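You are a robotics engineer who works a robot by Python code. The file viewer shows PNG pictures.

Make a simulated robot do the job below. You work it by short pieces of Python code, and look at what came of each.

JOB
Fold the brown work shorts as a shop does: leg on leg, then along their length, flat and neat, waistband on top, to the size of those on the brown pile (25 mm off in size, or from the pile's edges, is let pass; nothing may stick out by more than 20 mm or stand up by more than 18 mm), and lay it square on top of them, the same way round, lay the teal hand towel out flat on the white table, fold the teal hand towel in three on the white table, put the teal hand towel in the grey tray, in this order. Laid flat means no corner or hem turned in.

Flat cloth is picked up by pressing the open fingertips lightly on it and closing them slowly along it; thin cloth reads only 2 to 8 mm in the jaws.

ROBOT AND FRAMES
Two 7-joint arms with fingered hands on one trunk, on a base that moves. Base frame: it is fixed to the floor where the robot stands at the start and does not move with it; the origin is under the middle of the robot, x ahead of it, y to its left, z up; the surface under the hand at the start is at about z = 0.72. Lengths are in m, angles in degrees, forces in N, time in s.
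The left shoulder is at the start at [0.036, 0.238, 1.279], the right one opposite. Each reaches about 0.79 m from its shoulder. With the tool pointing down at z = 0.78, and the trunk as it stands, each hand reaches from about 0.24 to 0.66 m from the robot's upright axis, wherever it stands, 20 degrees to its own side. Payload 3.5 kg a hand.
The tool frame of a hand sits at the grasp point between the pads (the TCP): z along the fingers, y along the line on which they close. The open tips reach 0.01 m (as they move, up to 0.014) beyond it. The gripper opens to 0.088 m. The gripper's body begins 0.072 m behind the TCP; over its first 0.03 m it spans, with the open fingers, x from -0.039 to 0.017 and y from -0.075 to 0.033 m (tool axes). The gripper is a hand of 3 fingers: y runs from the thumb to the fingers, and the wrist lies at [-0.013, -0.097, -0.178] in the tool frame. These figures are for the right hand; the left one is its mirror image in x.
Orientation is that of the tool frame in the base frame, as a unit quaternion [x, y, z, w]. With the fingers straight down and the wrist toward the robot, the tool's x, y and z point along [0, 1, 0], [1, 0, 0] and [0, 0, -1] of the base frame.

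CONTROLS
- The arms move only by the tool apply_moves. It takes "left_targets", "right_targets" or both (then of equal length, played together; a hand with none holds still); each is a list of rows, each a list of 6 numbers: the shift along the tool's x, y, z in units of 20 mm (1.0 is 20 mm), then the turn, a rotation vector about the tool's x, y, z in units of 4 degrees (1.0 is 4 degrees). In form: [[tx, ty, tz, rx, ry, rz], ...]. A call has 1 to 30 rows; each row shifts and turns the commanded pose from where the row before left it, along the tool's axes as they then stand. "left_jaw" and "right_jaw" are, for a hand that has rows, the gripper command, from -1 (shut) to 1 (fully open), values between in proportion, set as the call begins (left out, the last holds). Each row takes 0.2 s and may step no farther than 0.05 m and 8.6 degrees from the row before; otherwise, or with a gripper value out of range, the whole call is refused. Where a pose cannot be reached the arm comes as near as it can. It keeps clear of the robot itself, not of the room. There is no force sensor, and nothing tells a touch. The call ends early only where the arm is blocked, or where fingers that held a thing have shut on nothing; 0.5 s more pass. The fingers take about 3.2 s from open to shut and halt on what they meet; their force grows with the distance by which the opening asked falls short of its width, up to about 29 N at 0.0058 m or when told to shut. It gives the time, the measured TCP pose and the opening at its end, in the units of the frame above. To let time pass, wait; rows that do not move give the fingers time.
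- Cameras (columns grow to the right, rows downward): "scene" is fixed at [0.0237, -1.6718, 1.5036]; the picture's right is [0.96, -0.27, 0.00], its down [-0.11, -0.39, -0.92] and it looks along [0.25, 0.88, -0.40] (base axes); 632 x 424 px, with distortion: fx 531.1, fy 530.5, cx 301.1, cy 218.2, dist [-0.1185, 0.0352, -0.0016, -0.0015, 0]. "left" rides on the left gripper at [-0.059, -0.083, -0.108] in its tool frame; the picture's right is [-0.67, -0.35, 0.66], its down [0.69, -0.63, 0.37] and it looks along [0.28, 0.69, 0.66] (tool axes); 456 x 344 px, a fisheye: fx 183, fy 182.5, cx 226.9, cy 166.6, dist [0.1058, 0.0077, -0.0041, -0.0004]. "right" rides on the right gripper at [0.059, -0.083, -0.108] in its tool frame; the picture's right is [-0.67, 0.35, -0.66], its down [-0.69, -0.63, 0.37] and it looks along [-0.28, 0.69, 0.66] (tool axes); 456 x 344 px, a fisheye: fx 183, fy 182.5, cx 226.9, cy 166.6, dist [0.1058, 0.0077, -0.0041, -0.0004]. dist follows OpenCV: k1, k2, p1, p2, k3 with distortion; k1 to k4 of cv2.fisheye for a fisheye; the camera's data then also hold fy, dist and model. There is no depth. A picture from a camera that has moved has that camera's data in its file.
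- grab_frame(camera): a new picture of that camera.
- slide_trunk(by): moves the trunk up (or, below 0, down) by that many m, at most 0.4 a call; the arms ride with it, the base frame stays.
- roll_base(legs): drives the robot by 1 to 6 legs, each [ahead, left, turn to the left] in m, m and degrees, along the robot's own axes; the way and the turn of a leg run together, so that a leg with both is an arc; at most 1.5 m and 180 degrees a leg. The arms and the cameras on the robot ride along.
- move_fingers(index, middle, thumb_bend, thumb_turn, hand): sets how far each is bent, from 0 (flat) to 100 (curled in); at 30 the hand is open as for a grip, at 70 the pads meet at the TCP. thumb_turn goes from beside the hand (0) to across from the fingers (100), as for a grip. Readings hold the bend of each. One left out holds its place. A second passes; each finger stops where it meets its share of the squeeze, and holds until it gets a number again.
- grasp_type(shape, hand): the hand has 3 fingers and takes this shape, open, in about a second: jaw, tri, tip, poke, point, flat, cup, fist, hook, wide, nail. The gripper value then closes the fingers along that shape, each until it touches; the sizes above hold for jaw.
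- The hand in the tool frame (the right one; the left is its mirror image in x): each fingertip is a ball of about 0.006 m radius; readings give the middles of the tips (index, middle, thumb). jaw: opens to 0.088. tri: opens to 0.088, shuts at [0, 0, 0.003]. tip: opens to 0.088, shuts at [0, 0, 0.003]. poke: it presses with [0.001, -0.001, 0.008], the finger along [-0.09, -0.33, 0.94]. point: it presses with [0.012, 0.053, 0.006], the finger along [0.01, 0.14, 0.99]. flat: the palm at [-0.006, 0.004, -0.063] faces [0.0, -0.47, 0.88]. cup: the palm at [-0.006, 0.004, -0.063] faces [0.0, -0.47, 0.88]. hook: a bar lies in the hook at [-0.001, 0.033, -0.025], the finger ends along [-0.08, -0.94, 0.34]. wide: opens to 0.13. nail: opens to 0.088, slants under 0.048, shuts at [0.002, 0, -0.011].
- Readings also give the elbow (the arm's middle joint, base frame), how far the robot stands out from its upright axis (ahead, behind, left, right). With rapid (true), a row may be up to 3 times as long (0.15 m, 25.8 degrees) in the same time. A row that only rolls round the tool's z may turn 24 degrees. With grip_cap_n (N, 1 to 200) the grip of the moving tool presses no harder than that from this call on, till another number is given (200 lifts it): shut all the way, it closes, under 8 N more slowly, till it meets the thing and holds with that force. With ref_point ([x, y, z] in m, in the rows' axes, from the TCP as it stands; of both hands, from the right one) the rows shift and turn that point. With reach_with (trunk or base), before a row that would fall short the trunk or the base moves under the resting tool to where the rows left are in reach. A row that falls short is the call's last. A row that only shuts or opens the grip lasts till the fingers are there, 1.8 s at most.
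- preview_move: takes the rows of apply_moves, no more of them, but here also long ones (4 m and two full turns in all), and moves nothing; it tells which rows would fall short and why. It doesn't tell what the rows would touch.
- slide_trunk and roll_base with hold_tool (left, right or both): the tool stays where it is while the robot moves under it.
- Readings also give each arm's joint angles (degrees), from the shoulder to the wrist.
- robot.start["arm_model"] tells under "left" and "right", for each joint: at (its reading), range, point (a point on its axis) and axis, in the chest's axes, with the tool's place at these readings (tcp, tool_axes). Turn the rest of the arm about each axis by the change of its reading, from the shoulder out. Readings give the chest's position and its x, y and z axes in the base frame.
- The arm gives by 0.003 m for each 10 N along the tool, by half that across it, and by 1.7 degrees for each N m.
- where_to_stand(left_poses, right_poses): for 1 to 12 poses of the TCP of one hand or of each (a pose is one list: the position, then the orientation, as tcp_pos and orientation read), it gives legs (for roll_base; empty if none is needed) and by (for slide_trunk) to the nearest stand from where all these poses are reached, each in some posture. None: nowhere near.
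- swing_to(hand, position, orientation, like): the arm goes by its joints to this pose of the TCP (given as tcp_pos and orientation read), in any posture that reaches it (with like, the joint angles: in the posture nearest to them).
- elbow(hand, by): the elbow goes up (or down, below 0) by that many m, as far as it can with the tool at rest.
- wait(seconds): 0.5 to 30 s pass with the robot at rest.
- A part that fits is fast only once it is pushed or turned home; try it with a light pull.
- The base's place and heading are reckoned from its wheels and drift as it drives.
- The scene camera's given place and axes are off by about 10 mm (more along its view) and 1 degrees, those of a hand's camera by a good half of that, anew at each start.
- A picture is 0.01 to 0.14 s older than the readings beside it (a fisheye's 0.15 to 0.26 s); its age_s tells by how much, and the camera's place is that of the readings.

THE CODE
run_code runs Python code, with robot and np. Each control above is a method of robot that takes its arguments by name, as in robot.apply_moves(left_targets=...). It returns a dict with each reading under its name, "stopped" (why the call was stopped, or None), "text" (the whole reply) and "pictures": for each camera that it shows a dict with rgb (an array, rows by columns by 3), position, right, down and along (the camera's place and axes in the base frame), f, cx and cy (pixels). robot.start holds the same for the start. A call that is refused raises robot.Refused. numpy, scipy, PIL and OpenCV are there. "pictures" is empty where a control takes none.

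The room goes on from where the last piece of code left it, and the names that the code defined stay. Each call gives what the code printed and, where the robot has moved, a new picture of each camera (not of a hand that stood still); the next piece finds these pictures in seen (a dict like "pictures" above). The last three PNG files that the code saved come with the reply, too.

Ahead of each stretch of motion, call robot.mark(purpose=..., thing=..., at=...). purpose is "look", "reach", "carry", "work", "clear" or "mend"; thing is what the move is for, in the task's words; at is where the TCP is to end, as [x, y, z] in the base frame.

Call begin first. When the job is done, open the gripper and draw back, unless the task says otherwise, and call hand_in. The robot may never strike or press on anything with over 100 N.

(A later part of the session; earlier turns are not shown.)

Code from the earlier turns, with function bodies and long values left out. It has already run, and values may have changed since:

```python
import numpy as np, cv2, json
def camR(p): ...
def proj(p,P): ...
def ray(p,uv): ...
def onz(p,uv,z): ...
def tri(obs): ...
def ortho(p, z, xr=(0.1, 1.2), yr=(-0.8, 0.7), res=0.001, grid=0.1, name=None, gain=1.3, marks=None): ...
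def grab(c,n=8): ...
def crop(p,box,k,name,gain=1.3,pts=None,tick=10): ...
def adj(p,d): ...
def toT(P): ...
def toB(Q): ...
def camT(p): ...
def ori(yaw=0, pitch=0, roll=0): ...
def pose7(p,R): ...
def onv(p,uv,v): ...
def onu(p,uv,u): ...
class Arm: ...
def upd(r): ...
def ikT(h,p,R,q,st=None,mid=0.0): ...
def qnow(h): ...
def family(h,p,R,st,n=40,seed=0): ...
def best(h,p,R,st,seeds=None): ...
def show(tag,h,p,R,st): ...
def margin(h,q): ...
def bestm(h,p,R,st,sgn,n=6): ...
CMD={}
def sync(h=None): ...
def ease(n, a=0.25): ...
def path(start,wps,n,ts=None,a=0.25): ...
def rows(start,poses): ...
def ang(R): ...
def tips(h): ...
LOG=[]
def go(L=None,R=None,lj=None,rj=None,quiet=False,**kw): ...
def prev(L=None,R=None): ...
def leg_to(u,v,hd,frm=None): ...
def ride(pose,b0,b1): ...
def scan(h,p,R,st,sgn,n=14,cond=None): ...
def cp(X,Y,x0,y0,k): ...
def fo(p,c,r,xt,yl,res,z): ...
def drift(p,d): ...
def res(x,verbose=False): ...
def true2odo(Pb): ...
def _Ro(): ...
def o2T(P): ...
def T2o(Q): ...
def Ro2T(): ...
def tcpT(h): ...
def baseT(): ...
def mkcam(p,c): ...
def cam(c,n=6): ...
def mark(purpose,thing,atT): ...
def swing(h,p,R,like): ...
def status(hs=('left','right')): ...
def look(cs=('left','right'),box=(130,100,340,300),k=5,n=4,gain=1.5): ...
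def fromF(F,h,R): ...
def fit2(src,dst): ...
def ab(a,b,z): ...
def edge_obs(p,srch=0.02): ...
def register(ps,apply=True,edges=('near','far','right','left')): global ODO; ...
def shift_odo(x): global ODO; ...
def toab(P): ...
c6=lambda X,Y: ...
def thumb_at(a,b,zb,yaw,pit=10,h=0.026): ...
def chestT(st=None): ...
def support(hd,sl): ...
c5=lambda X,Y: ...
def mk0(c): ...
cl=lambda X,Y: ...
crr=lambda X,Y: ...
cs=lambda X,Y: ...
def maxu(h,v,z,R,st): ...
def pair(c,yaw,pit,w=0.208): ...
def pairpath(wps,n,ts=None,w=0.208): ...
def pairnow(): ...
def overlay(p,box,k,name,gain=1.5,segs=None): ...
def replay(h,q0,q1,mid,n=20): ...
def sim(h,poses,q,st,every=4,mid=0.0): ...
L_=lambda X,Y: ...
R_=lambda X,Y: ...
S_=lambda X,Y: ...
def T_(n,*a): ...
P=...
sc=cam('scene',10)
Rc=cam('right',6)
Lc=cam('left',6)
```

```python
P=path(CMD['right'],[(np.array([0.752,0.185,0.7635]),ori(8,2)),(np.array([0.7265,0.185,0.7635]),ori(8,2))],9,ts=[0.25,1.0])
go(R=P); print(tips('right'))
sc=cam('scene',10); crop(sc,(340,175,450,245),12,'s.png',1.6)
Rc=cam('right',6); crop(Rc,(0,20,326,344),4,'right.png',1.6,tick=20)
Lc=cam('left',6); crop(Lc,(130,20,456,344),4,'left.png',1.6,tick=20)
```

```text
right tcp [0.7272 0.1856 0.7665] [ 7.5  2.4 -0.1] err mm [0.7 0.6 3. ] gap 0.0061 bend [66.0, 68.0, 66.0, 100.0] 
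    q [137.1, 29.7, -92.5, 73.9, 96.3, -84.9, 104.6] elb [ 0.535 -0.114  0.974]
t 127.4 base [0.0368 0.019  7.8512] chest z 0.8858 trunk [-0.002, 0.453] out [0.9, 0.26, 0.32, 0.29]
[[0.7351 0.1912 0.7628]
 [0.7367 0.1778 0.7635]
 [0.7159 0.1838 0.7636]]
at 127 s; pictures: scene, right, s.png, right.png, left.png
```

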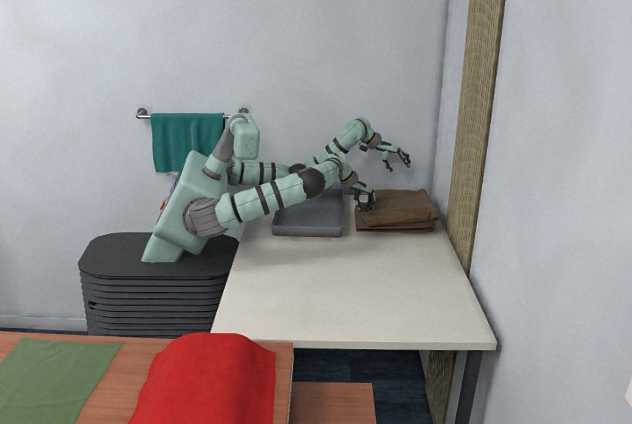

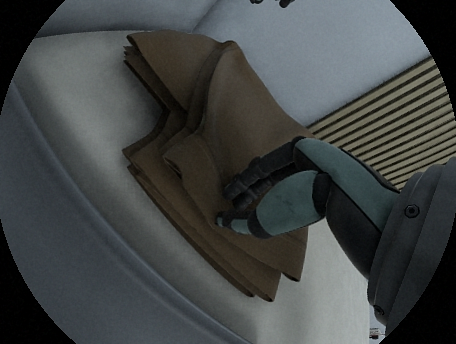

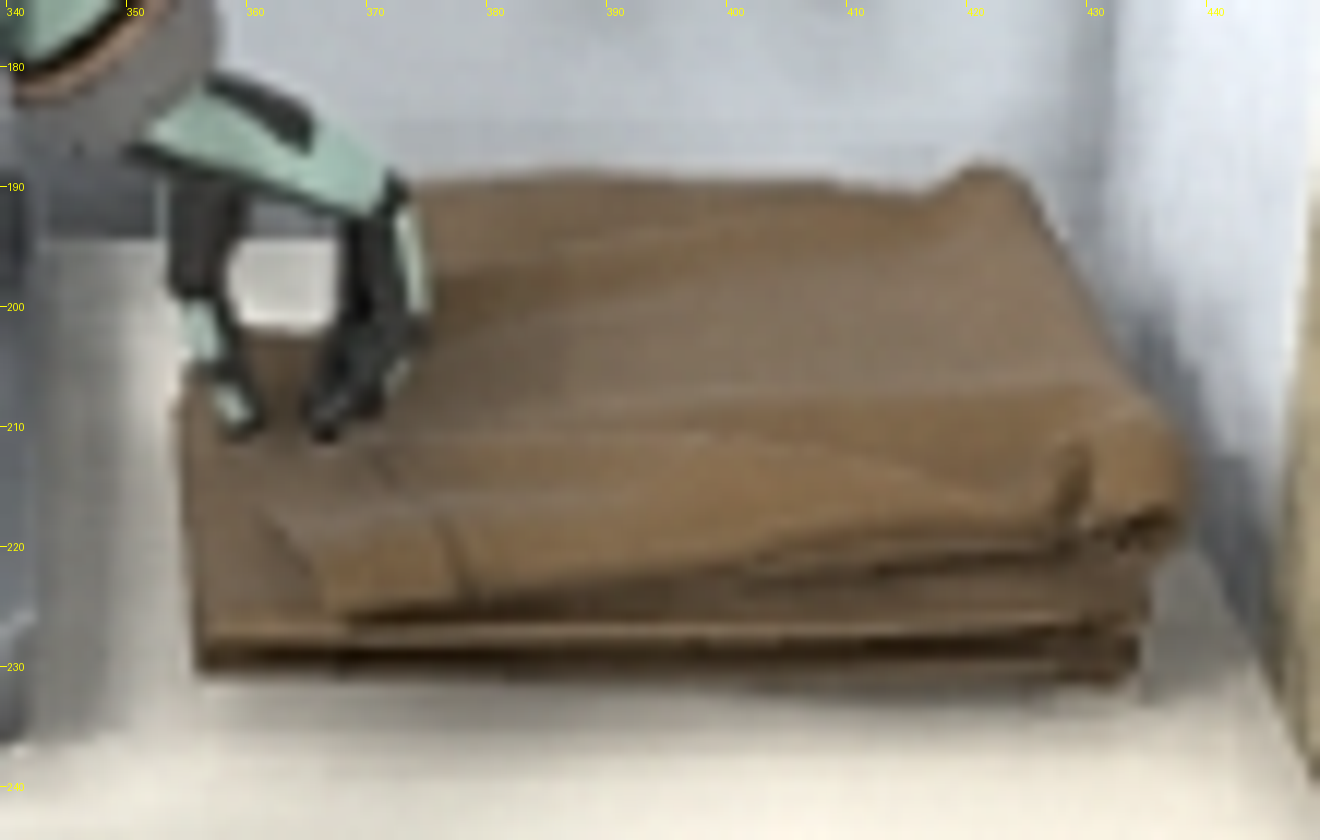

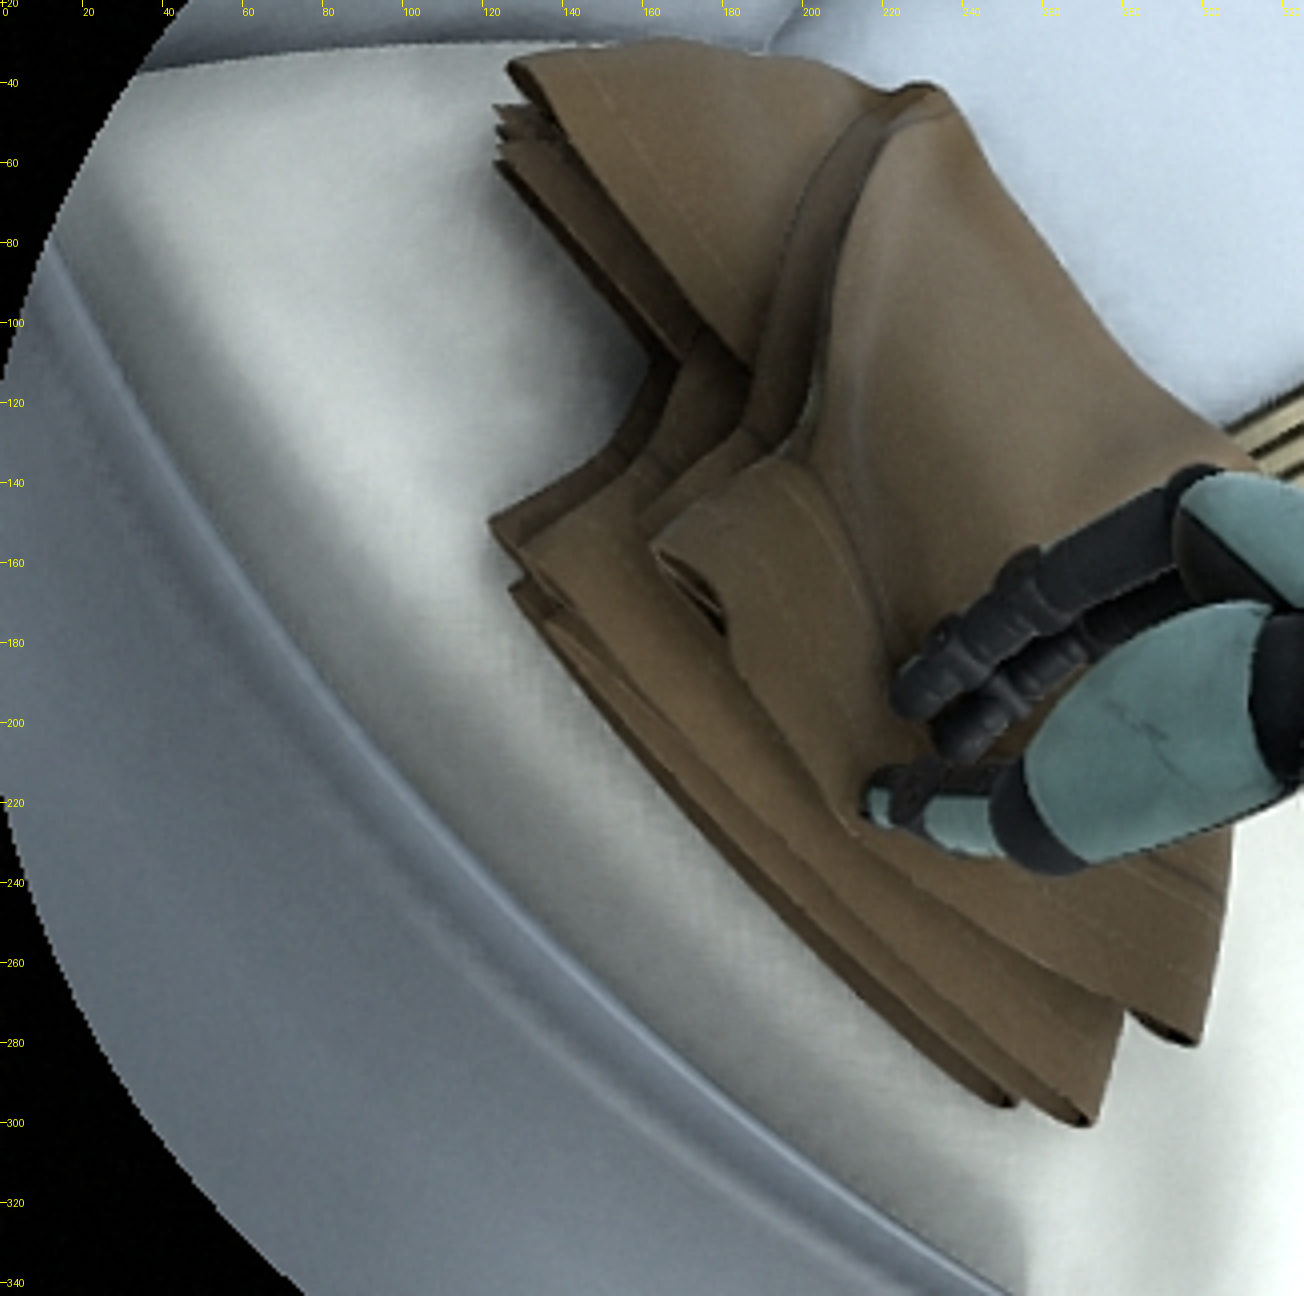

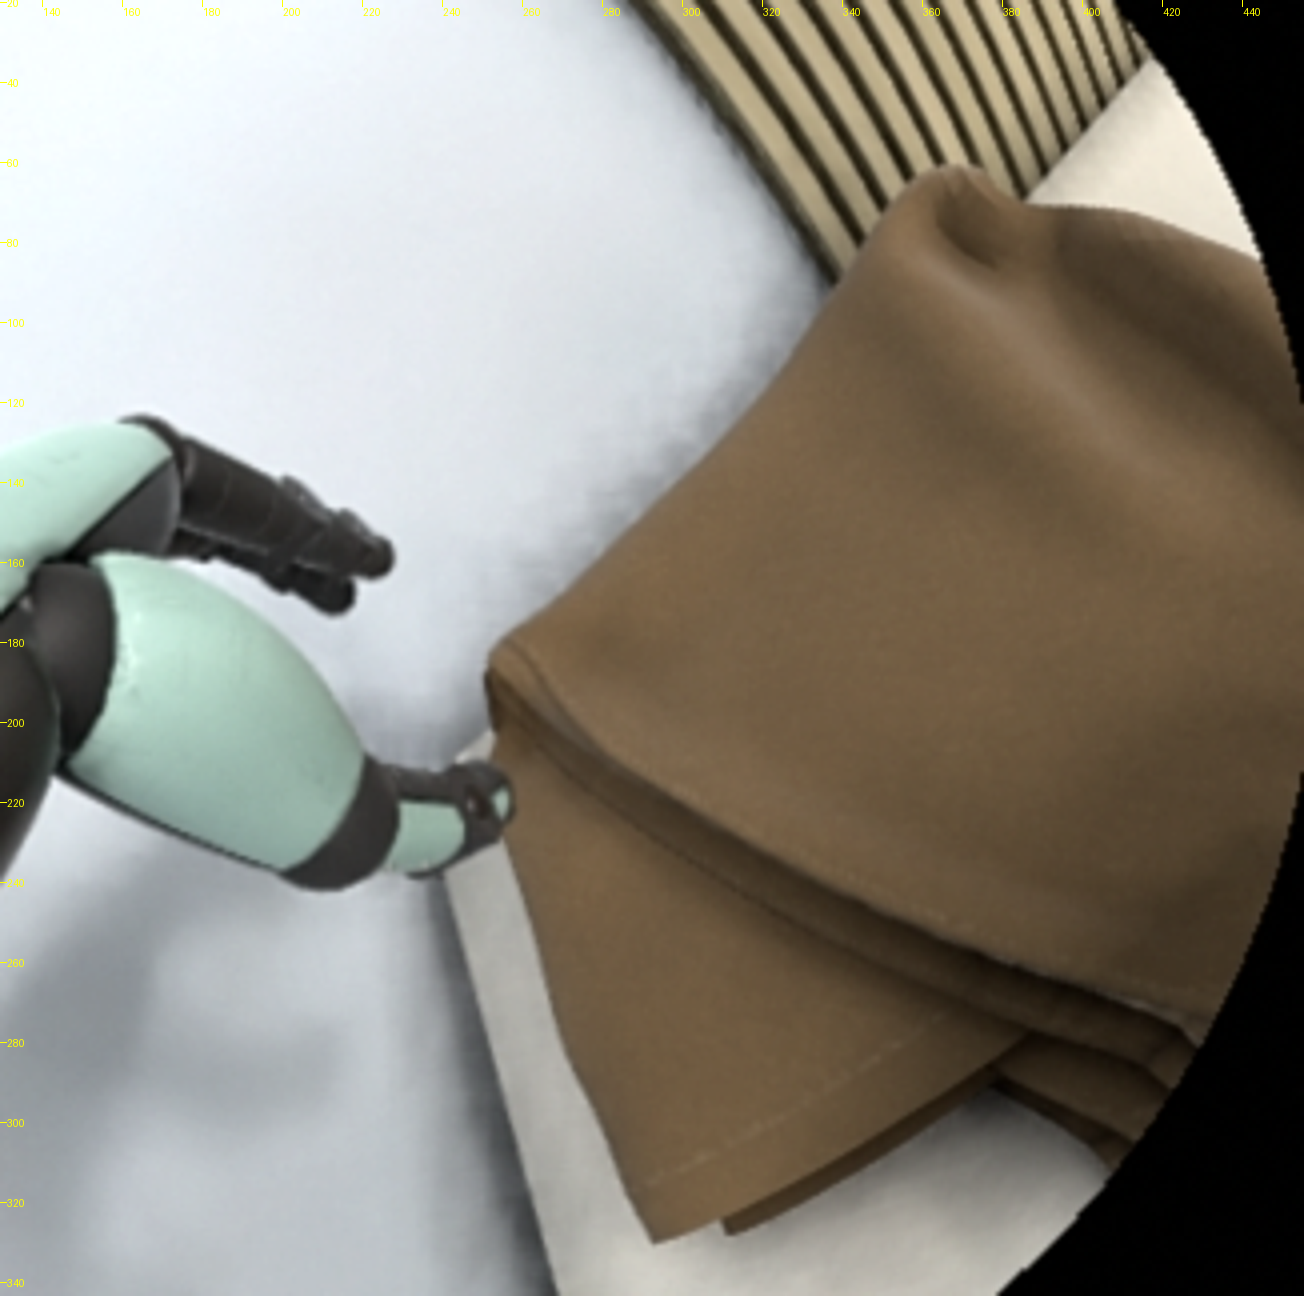

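```python
print(onz(Rc,cp(1197,1043,0,20,4),0.762),onz(Rc,cp(1125,1010,0,20,4),0.754),onz(Rc,cp(1095,1122,0,20,4),0.742),onz(Rc,cp(855,835,0,20,4),0.757))
P=path(CMD['right'],[(np.array([0.728,0.183,0.79]),ori(8,2)),(np.array([0.736,0.14,0.812]),ori(4,2)),(np.array([0.745,0.095,0.803]),ori(0,2))],9,ts=[0.33,0.66,1.0])
mark('mend','brown work shorts',[0.72,0.09,0.764])
go(R=P); print(tips('right'))
sc=cam('scene',10); crop(sc,(340,175,450,245),12,'s.png',1.6)
Rc=cam('right',6); crop(Rc,(60,20,330,300),5,'right.png',1.6,tick=20)
Lc=cam('left',6); crop(Lc,(130,20,456,344),4,'left.png',1.6,tick=20)
```

```text
[[0.7302 0.0595 0.762 ]] [[0.7266 0.0855 0.754 ]] [[0.7015 0.0693 0.742 ]] [[0.7045 0.1846 0.757 ]]
right tcp [0.7445 0.0952 0.8014] [-0.   1.8 -0.2] err mm [-0.5  0.2 -1.6] gap 0.0053 bend [67.0, 67.0, 68.0, 100.0] 
    q [139.3, 44.0, -92.6, 84.4, 100.8, -90.8, 108.6] elb [ 0.535 -0.186  0.999]
t 129.7 base [0.0368 0.019  7.8512] chest z 0.8855 trunk [-0.002, 0.453] out [0.91, 0.26, 0.32, 0.34]
[[0.7535 0.1003 0.7982]
 [0.7529 0.0863 0.7983]
 [0.7346 0.0947 0.7981]]
at 130 s; pictures: scene, right, s.png, right.png, left.png
```

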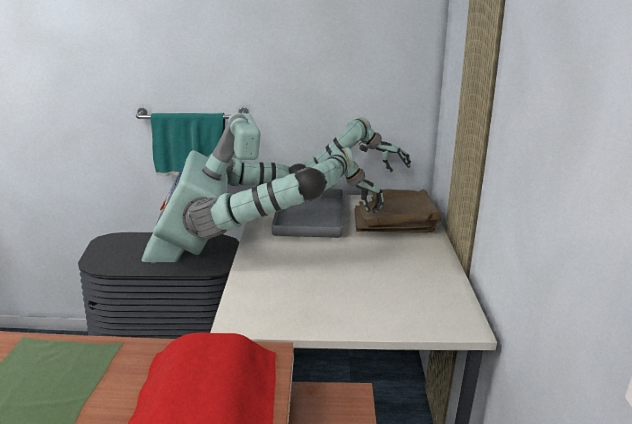

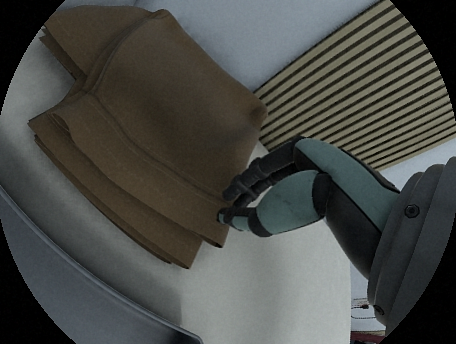

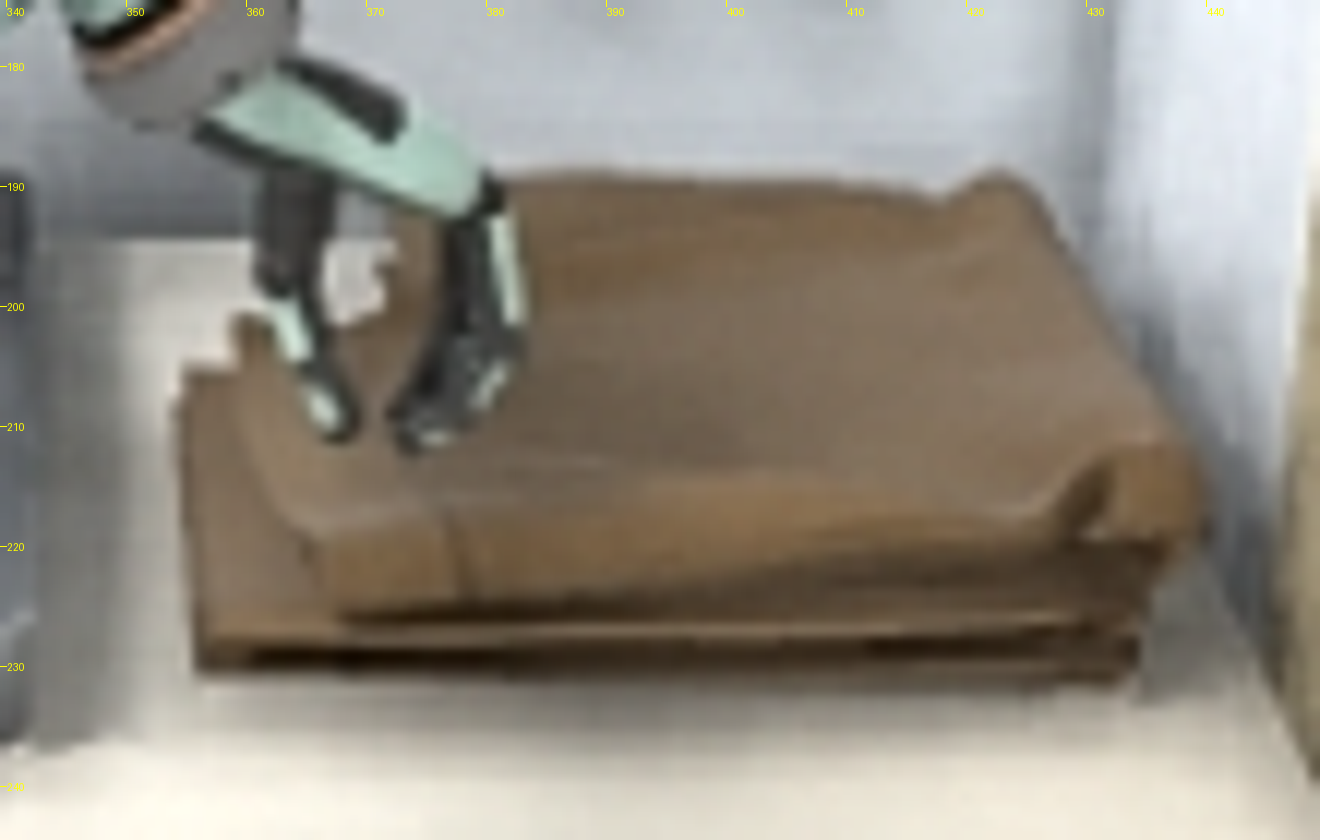

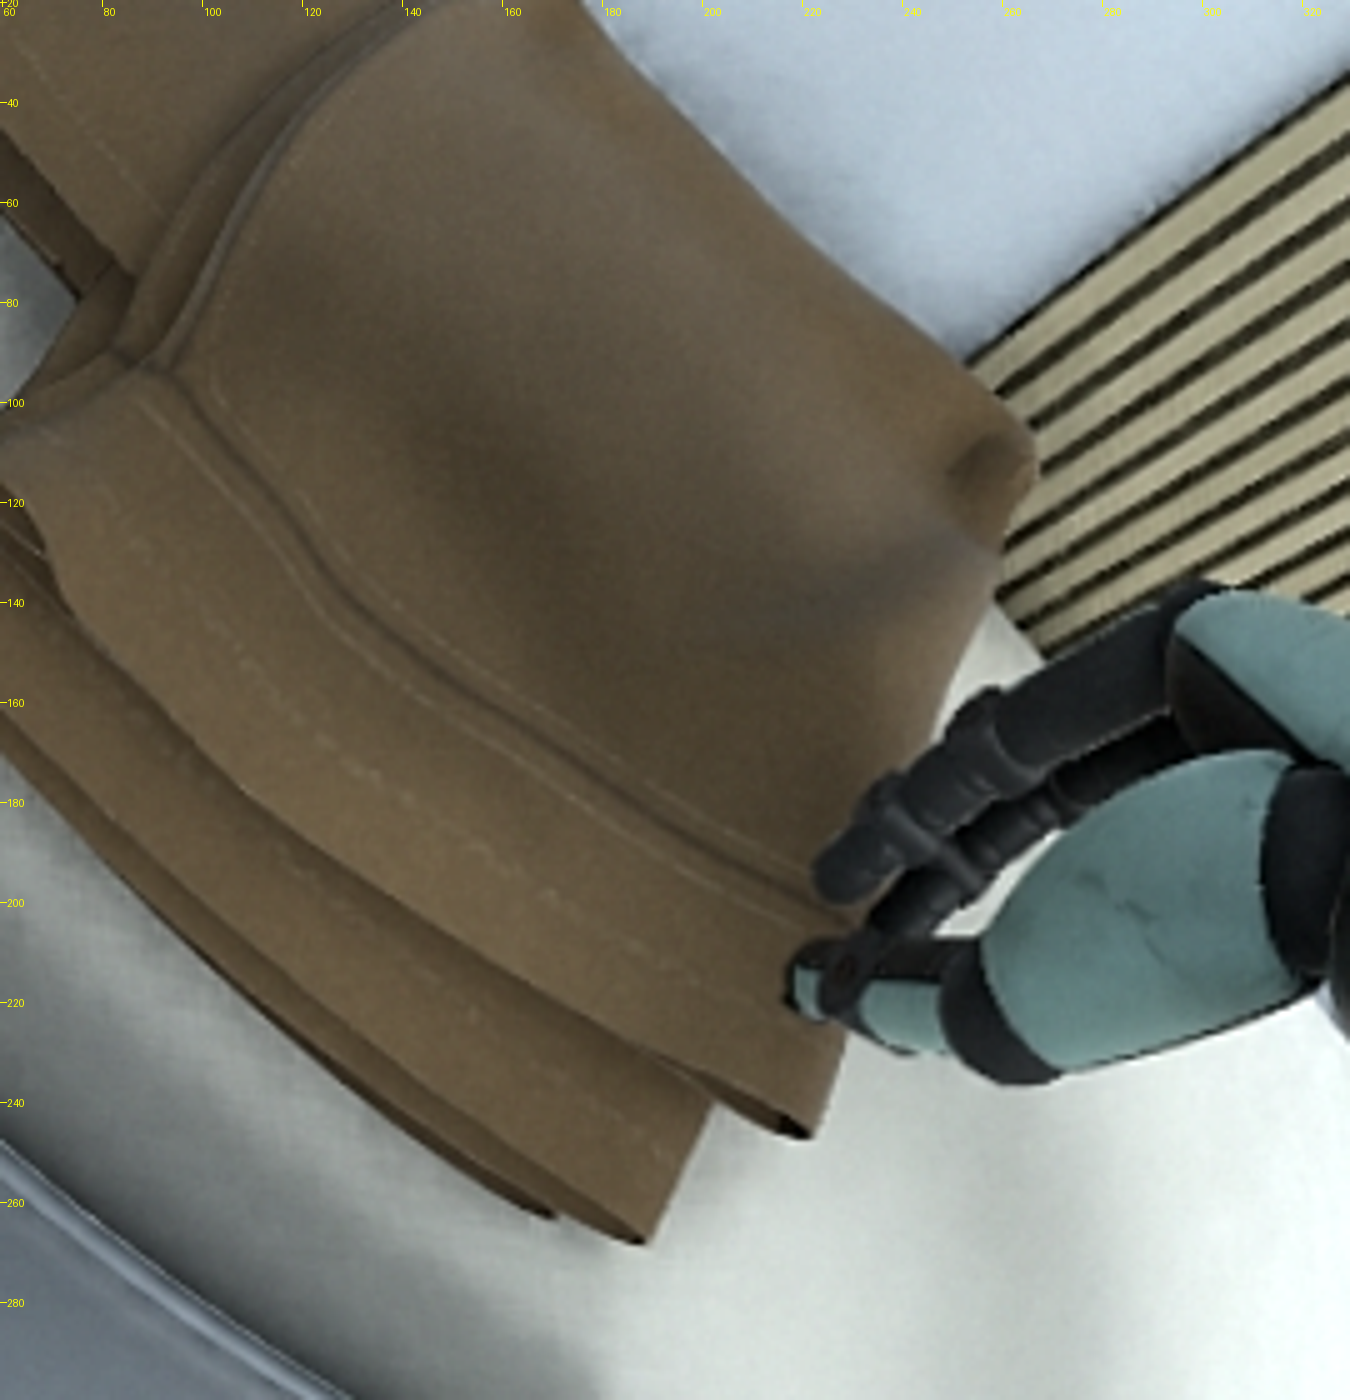

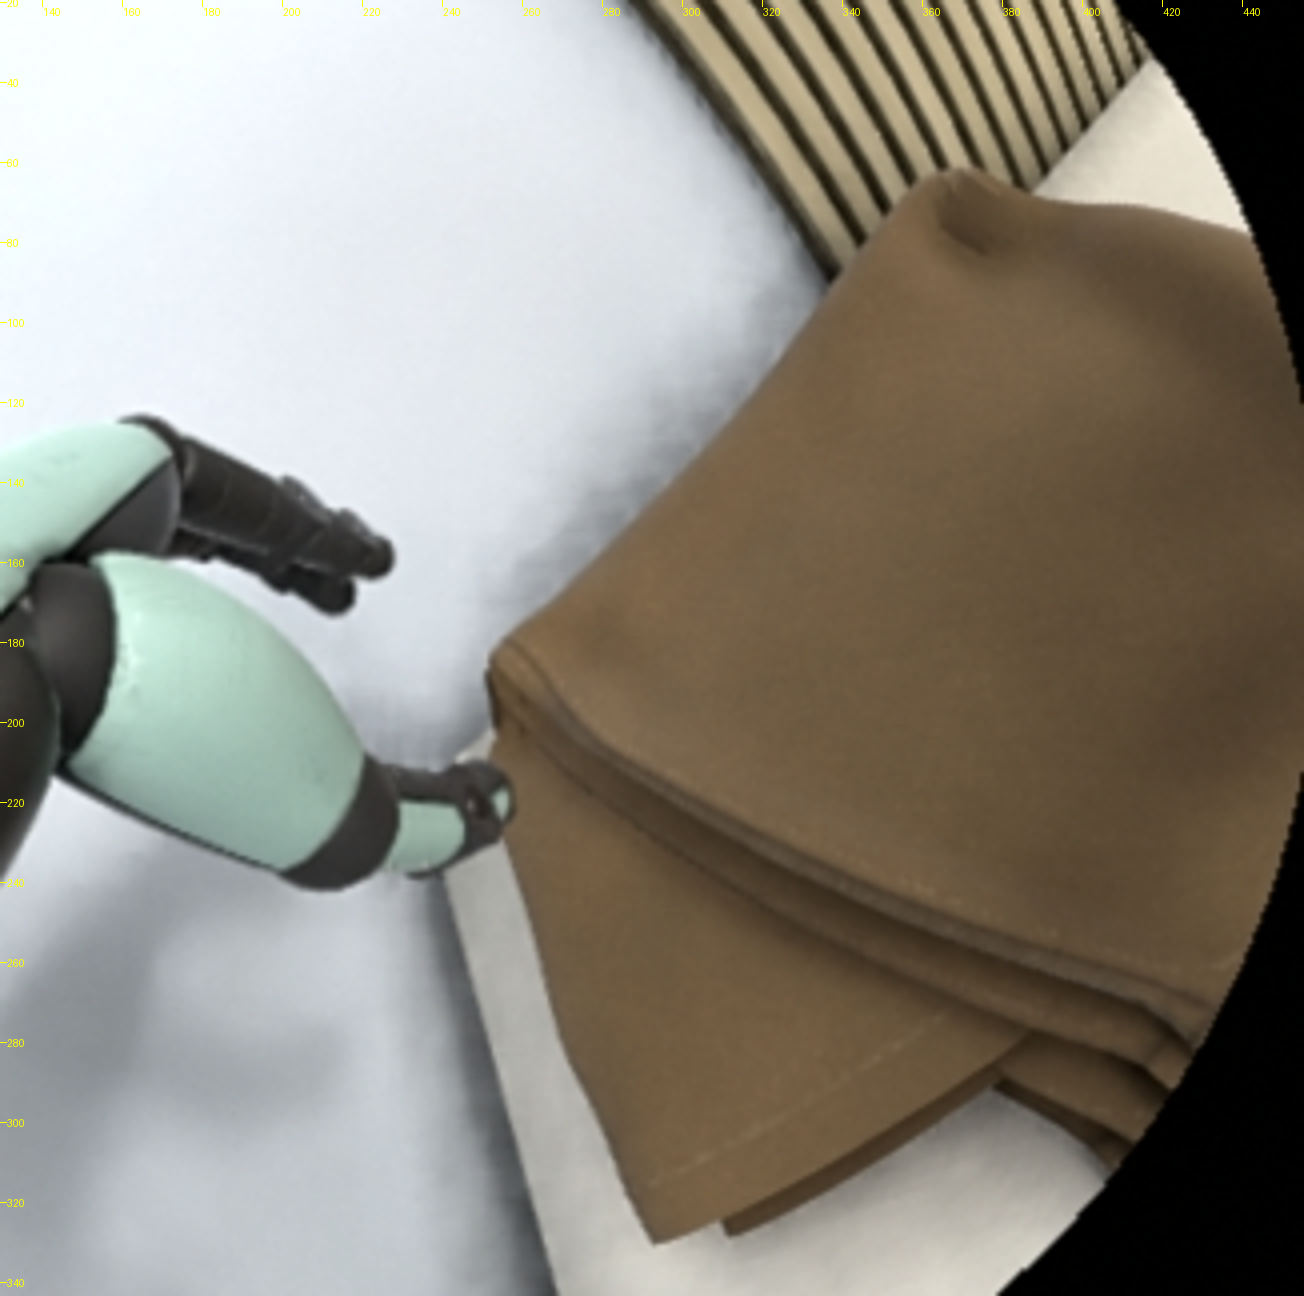

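```python
Rp=mkcam(LOG[-2]['pictures']['right'],'right')
R_=lambda X,Y:(Rc,cp(X,Y,60,20,5)); Q_=lambda X,Y:(Rp,cp(X,Y,0,20,4))
T_('pile corner',R_(647,1243),Q_(1092,1124))
T_('pile corner sc',R_(647,1243),S_(200,632))
T_('loop end',R_(812,1137),Q_(1197,1043))
T_('loop end sc',R_(812,1137),S_(322,585))
for z in(0.755,0.765,0.775): print(z,onz(Rc,cp(812,1137,60,20,5),z),onz(Rc,cp(250,795,60,20,5),z),onz(Rc,cp(560,1005,60,20,5),z))
ortho(Rc,0.765,(0.66,1.03),(0.0,0.42),0.0004,0.05,'o1.png',1.9)
crop(Rc,(10,0,130,160),8,'right.png',1.9)
```

```text
Traceback (most recent call last):
  File "code83", line 1, in <module>
    Rp=mkcam(LOG[-2]['pictures']['right'],'right')
             ~~~~~~~~~~~~~~~~~~~^^^^^^^^^
KeyError: 'right'
at 130 s; pictures: none, as the robot has not moved
```

```python
print(list(LOG[-2]['pictures'].keys()))
R_=lambda X,Y:(Rc,cp(X,Y,60,20,5))
T_('pile corner sc',R_(647,1243),S_(200,632))
T_('loop end sc',R_(812,1137),S_(322,585))
for z in(0.755,0.765,0.775): print(z,onz(Rc,cp(812,1137,60,20,5),z),onz(Rc,cp(250,795,60,20,5),z),onz(Rc,cp(560,1005,60,20,5),z))
ortho(Rc,0.765,(0.66,1.03),(0.0,0.42),0.0004,0.05,'o1.png',1.9)
crop(Rc,(10,0,130,160),8,'right.png',1.9)
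```

```text
[]
pile corner sc [0.6968 0.0753 0.744 ] [-0.5  1.1  0.3 -0.1]
loop end sc [0.728  0.0629 0.7643] [ 0.4 -0.3 -0.1  0.1]
0.755 [[0.7321 0.0566 0.755 ]] [[0.7141 0.1819 0.755 ]] [[0.7217 0.1182 0.755 ]]
0.765 [[0.7271 0.0637 0.765 ]] [[0.7102 0.1807 0.765 ]] [[0.7173 0.1212 0.765 ]]
0.775 [[0.722  0.0707 0.775 ]] [[0.7063 0.1795 0.775 ]] [[0.7129 0.1242 0.775 ]]
at 130 s; pictures: o1.png, right.png
```

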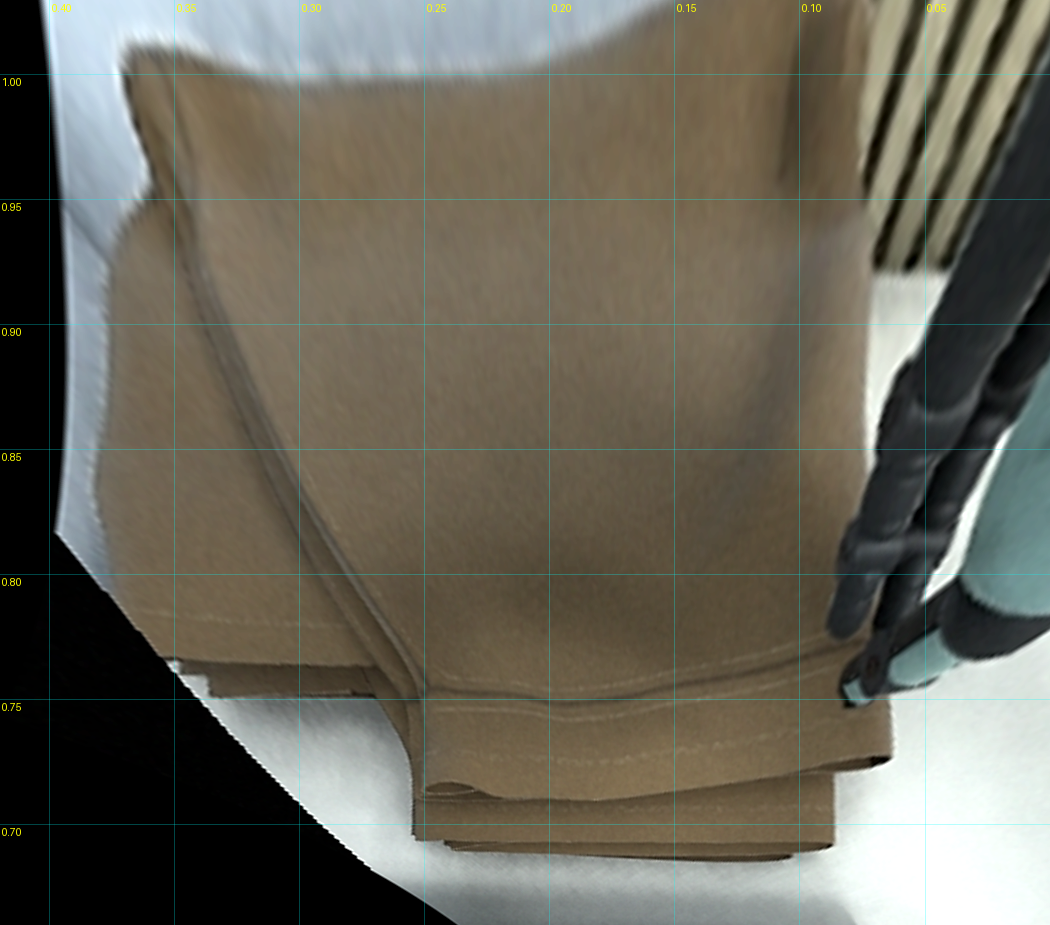

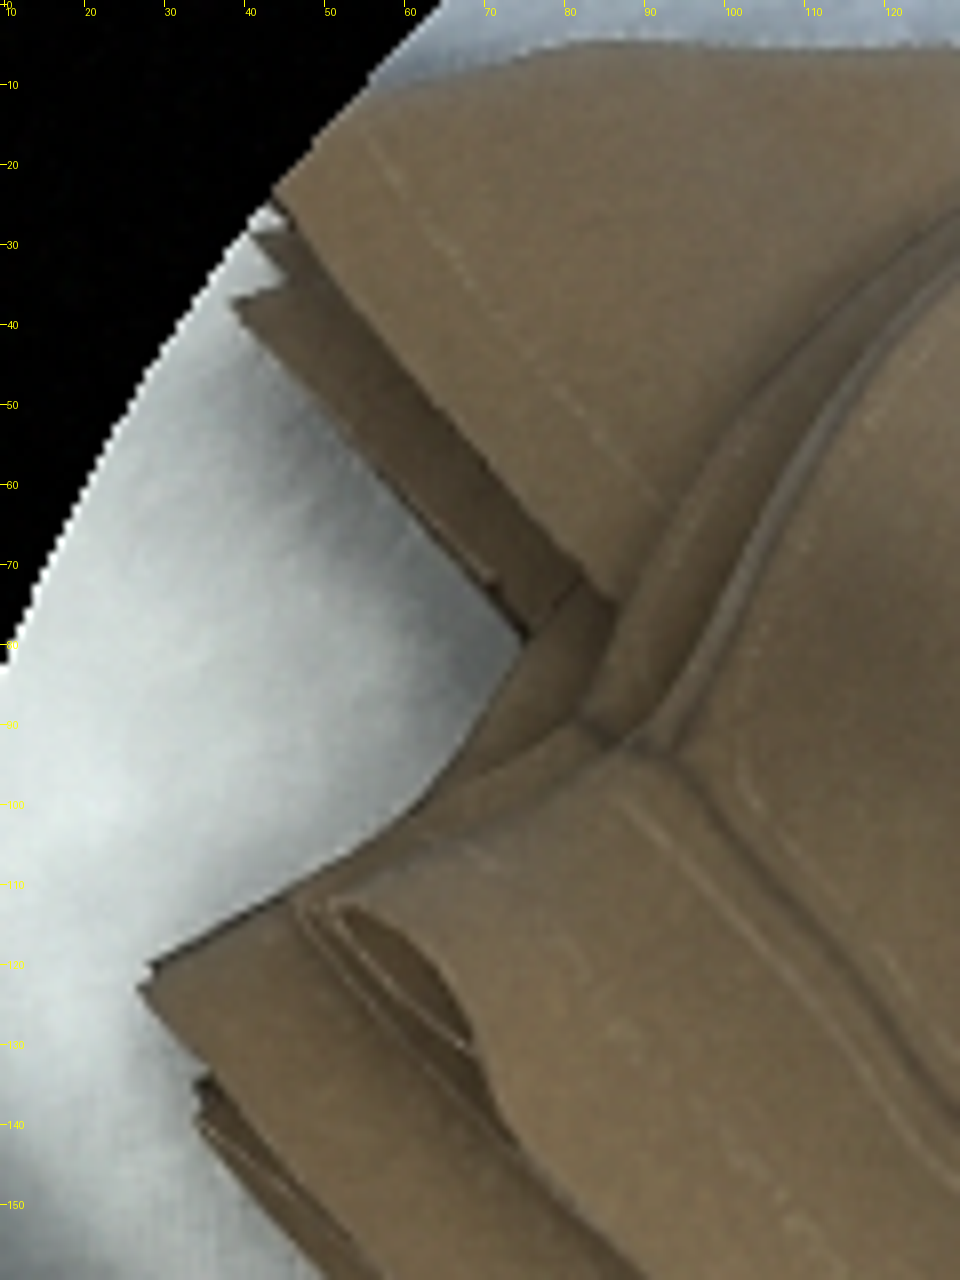

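```python
P=path(CMD['right'],[(np.array([0.752,0.086,0.775]),ori(0,2)),(np.array([0.752,0.086,0.7638]),ori(0,2))],6,ts=[0.6,1.0])
P+=path(P[-1],[(np.array([0.718,0.089,0.7638]),ori(0,2))],9)
go(R=P); print(tips('right'))
sc=cam('scene',10); crop(sc,(340,175,450,245),12,'s.png',1.6)
Rc=cam('right',6); crop(Rc,(20,0,320,290),5,'right.png',1.6,tick=20)
Lc=cam('left',6); crop(Lc,(130,20,456,344),4,'left.png',1.6,tick=20)
```

```text
right tcp [0.7173 0.0889 0.7634] [-0.   1.8 -0.2] err mm [-0.7 -0.1 -0.4] gap 0.0064 bend [66.0, 68.0, 67.0, 100.0] 
    q [138.3, 45.9, -96.1, 94.0, 96.8, -89.0, 116.8] elb [ 0.536 -0.197  0.994]
t 132.9 base [0.0368 0.019  7.8512] chest z 0.8856 trunk [-0.002, 0.453] out [0.91, 0.26, 0.32, 0.35]
[[0.7263 0.0937 0.7598]
 [0.7257 0.08   0.7603]
 [0.7077 0.0886 0.7606]]
at 133 s; pictures: scene, right, s.png, right.png, left.png
```

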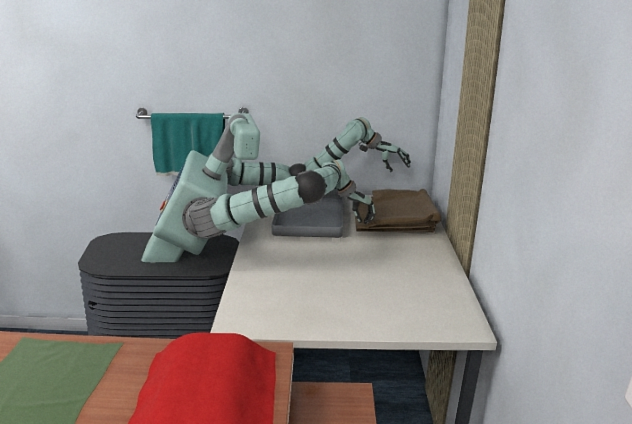

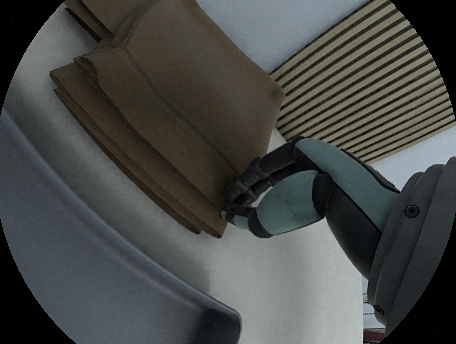

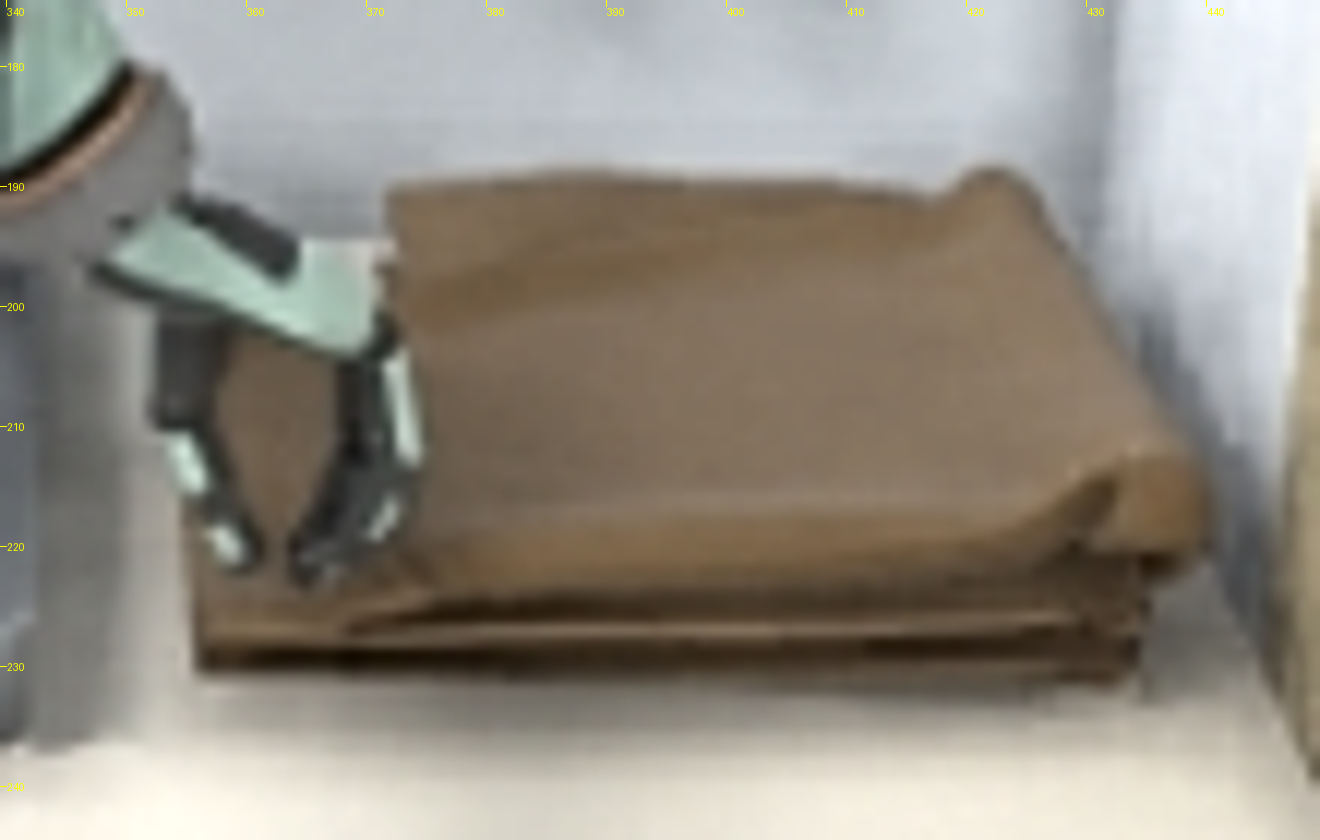

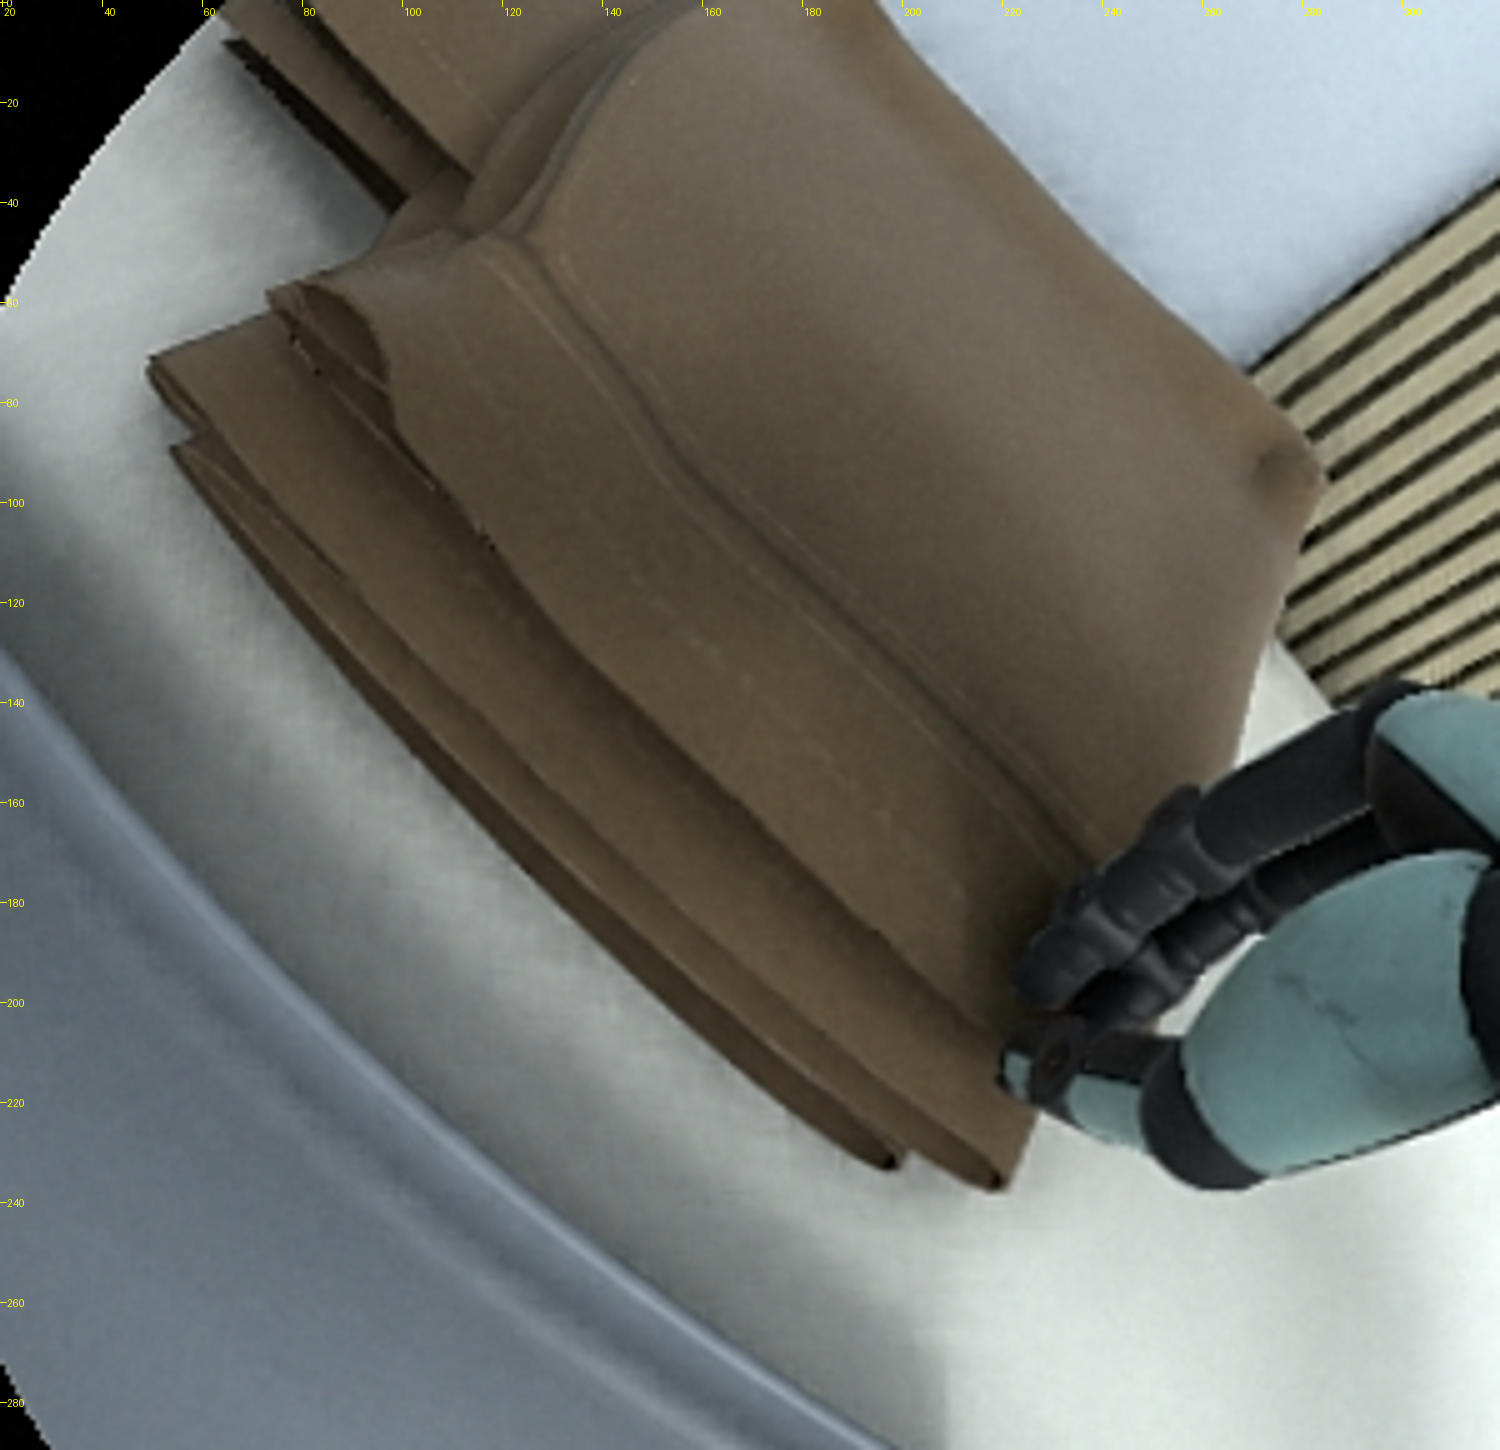

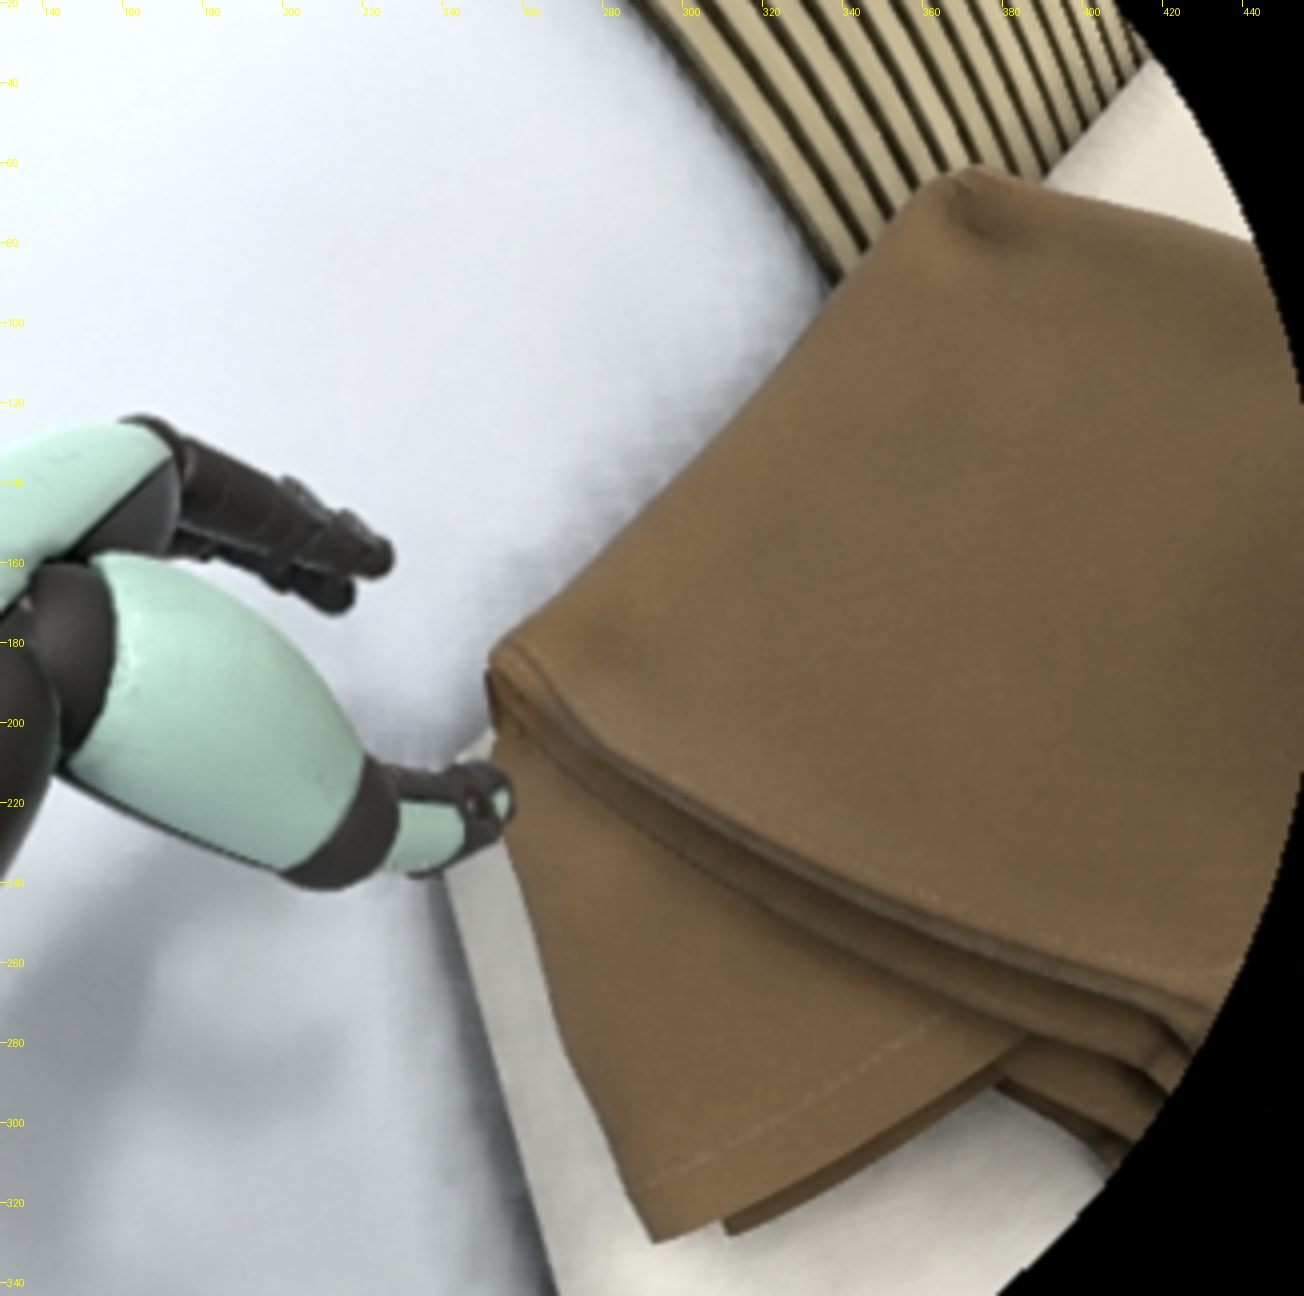

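```python
P=path(CMD['right'],[(np.array([0.721,0.089,0.785]),ori(0,2)),(np.array([0.752,0.089,0.80]),ori(0,2))],6,ts=[0.45,1.0])
go(R=P); print(tips('right'))
sc=cam('scene',10); crop(sc,(340,175,450,245),12,'s.png',1.6)
Rc=cam('right',6); crop(Rc,(20,0,320,290),5,'right.png',1.6,tick=20)
ortho(Rc,0.765,(0.66,1.03),(0.0,0.42),0.0004,0.05,'o1.png',1.9)
```

```text
right tcp [0.7513 0.0882 0.7989] [-0.   1.8 -0.2] err mm [-0.7 -0.8 -1.1] gap 0.0062 bend [67.0, 67.0, 67.0, 100.0] 
    q [139.0, 44.7, -93.2, 83.8, 100.4, -89.5, 107.0] elb [ 0.535 -0.19   0.998]
t 134.5 base [0.0368 0.019  7.8512] chest z 0.8855 trunk [-0.002, 0.453] out [0.91, 0.26, 0.32, 0.34]
[[0.7609 0.0936 0.796 ]
 [0.7597 0.0793 0.7958]
 [0.7416 0.088  0.7956]]
at 134 s; pictures: scene, right, s.png, right.png, o1.png
```

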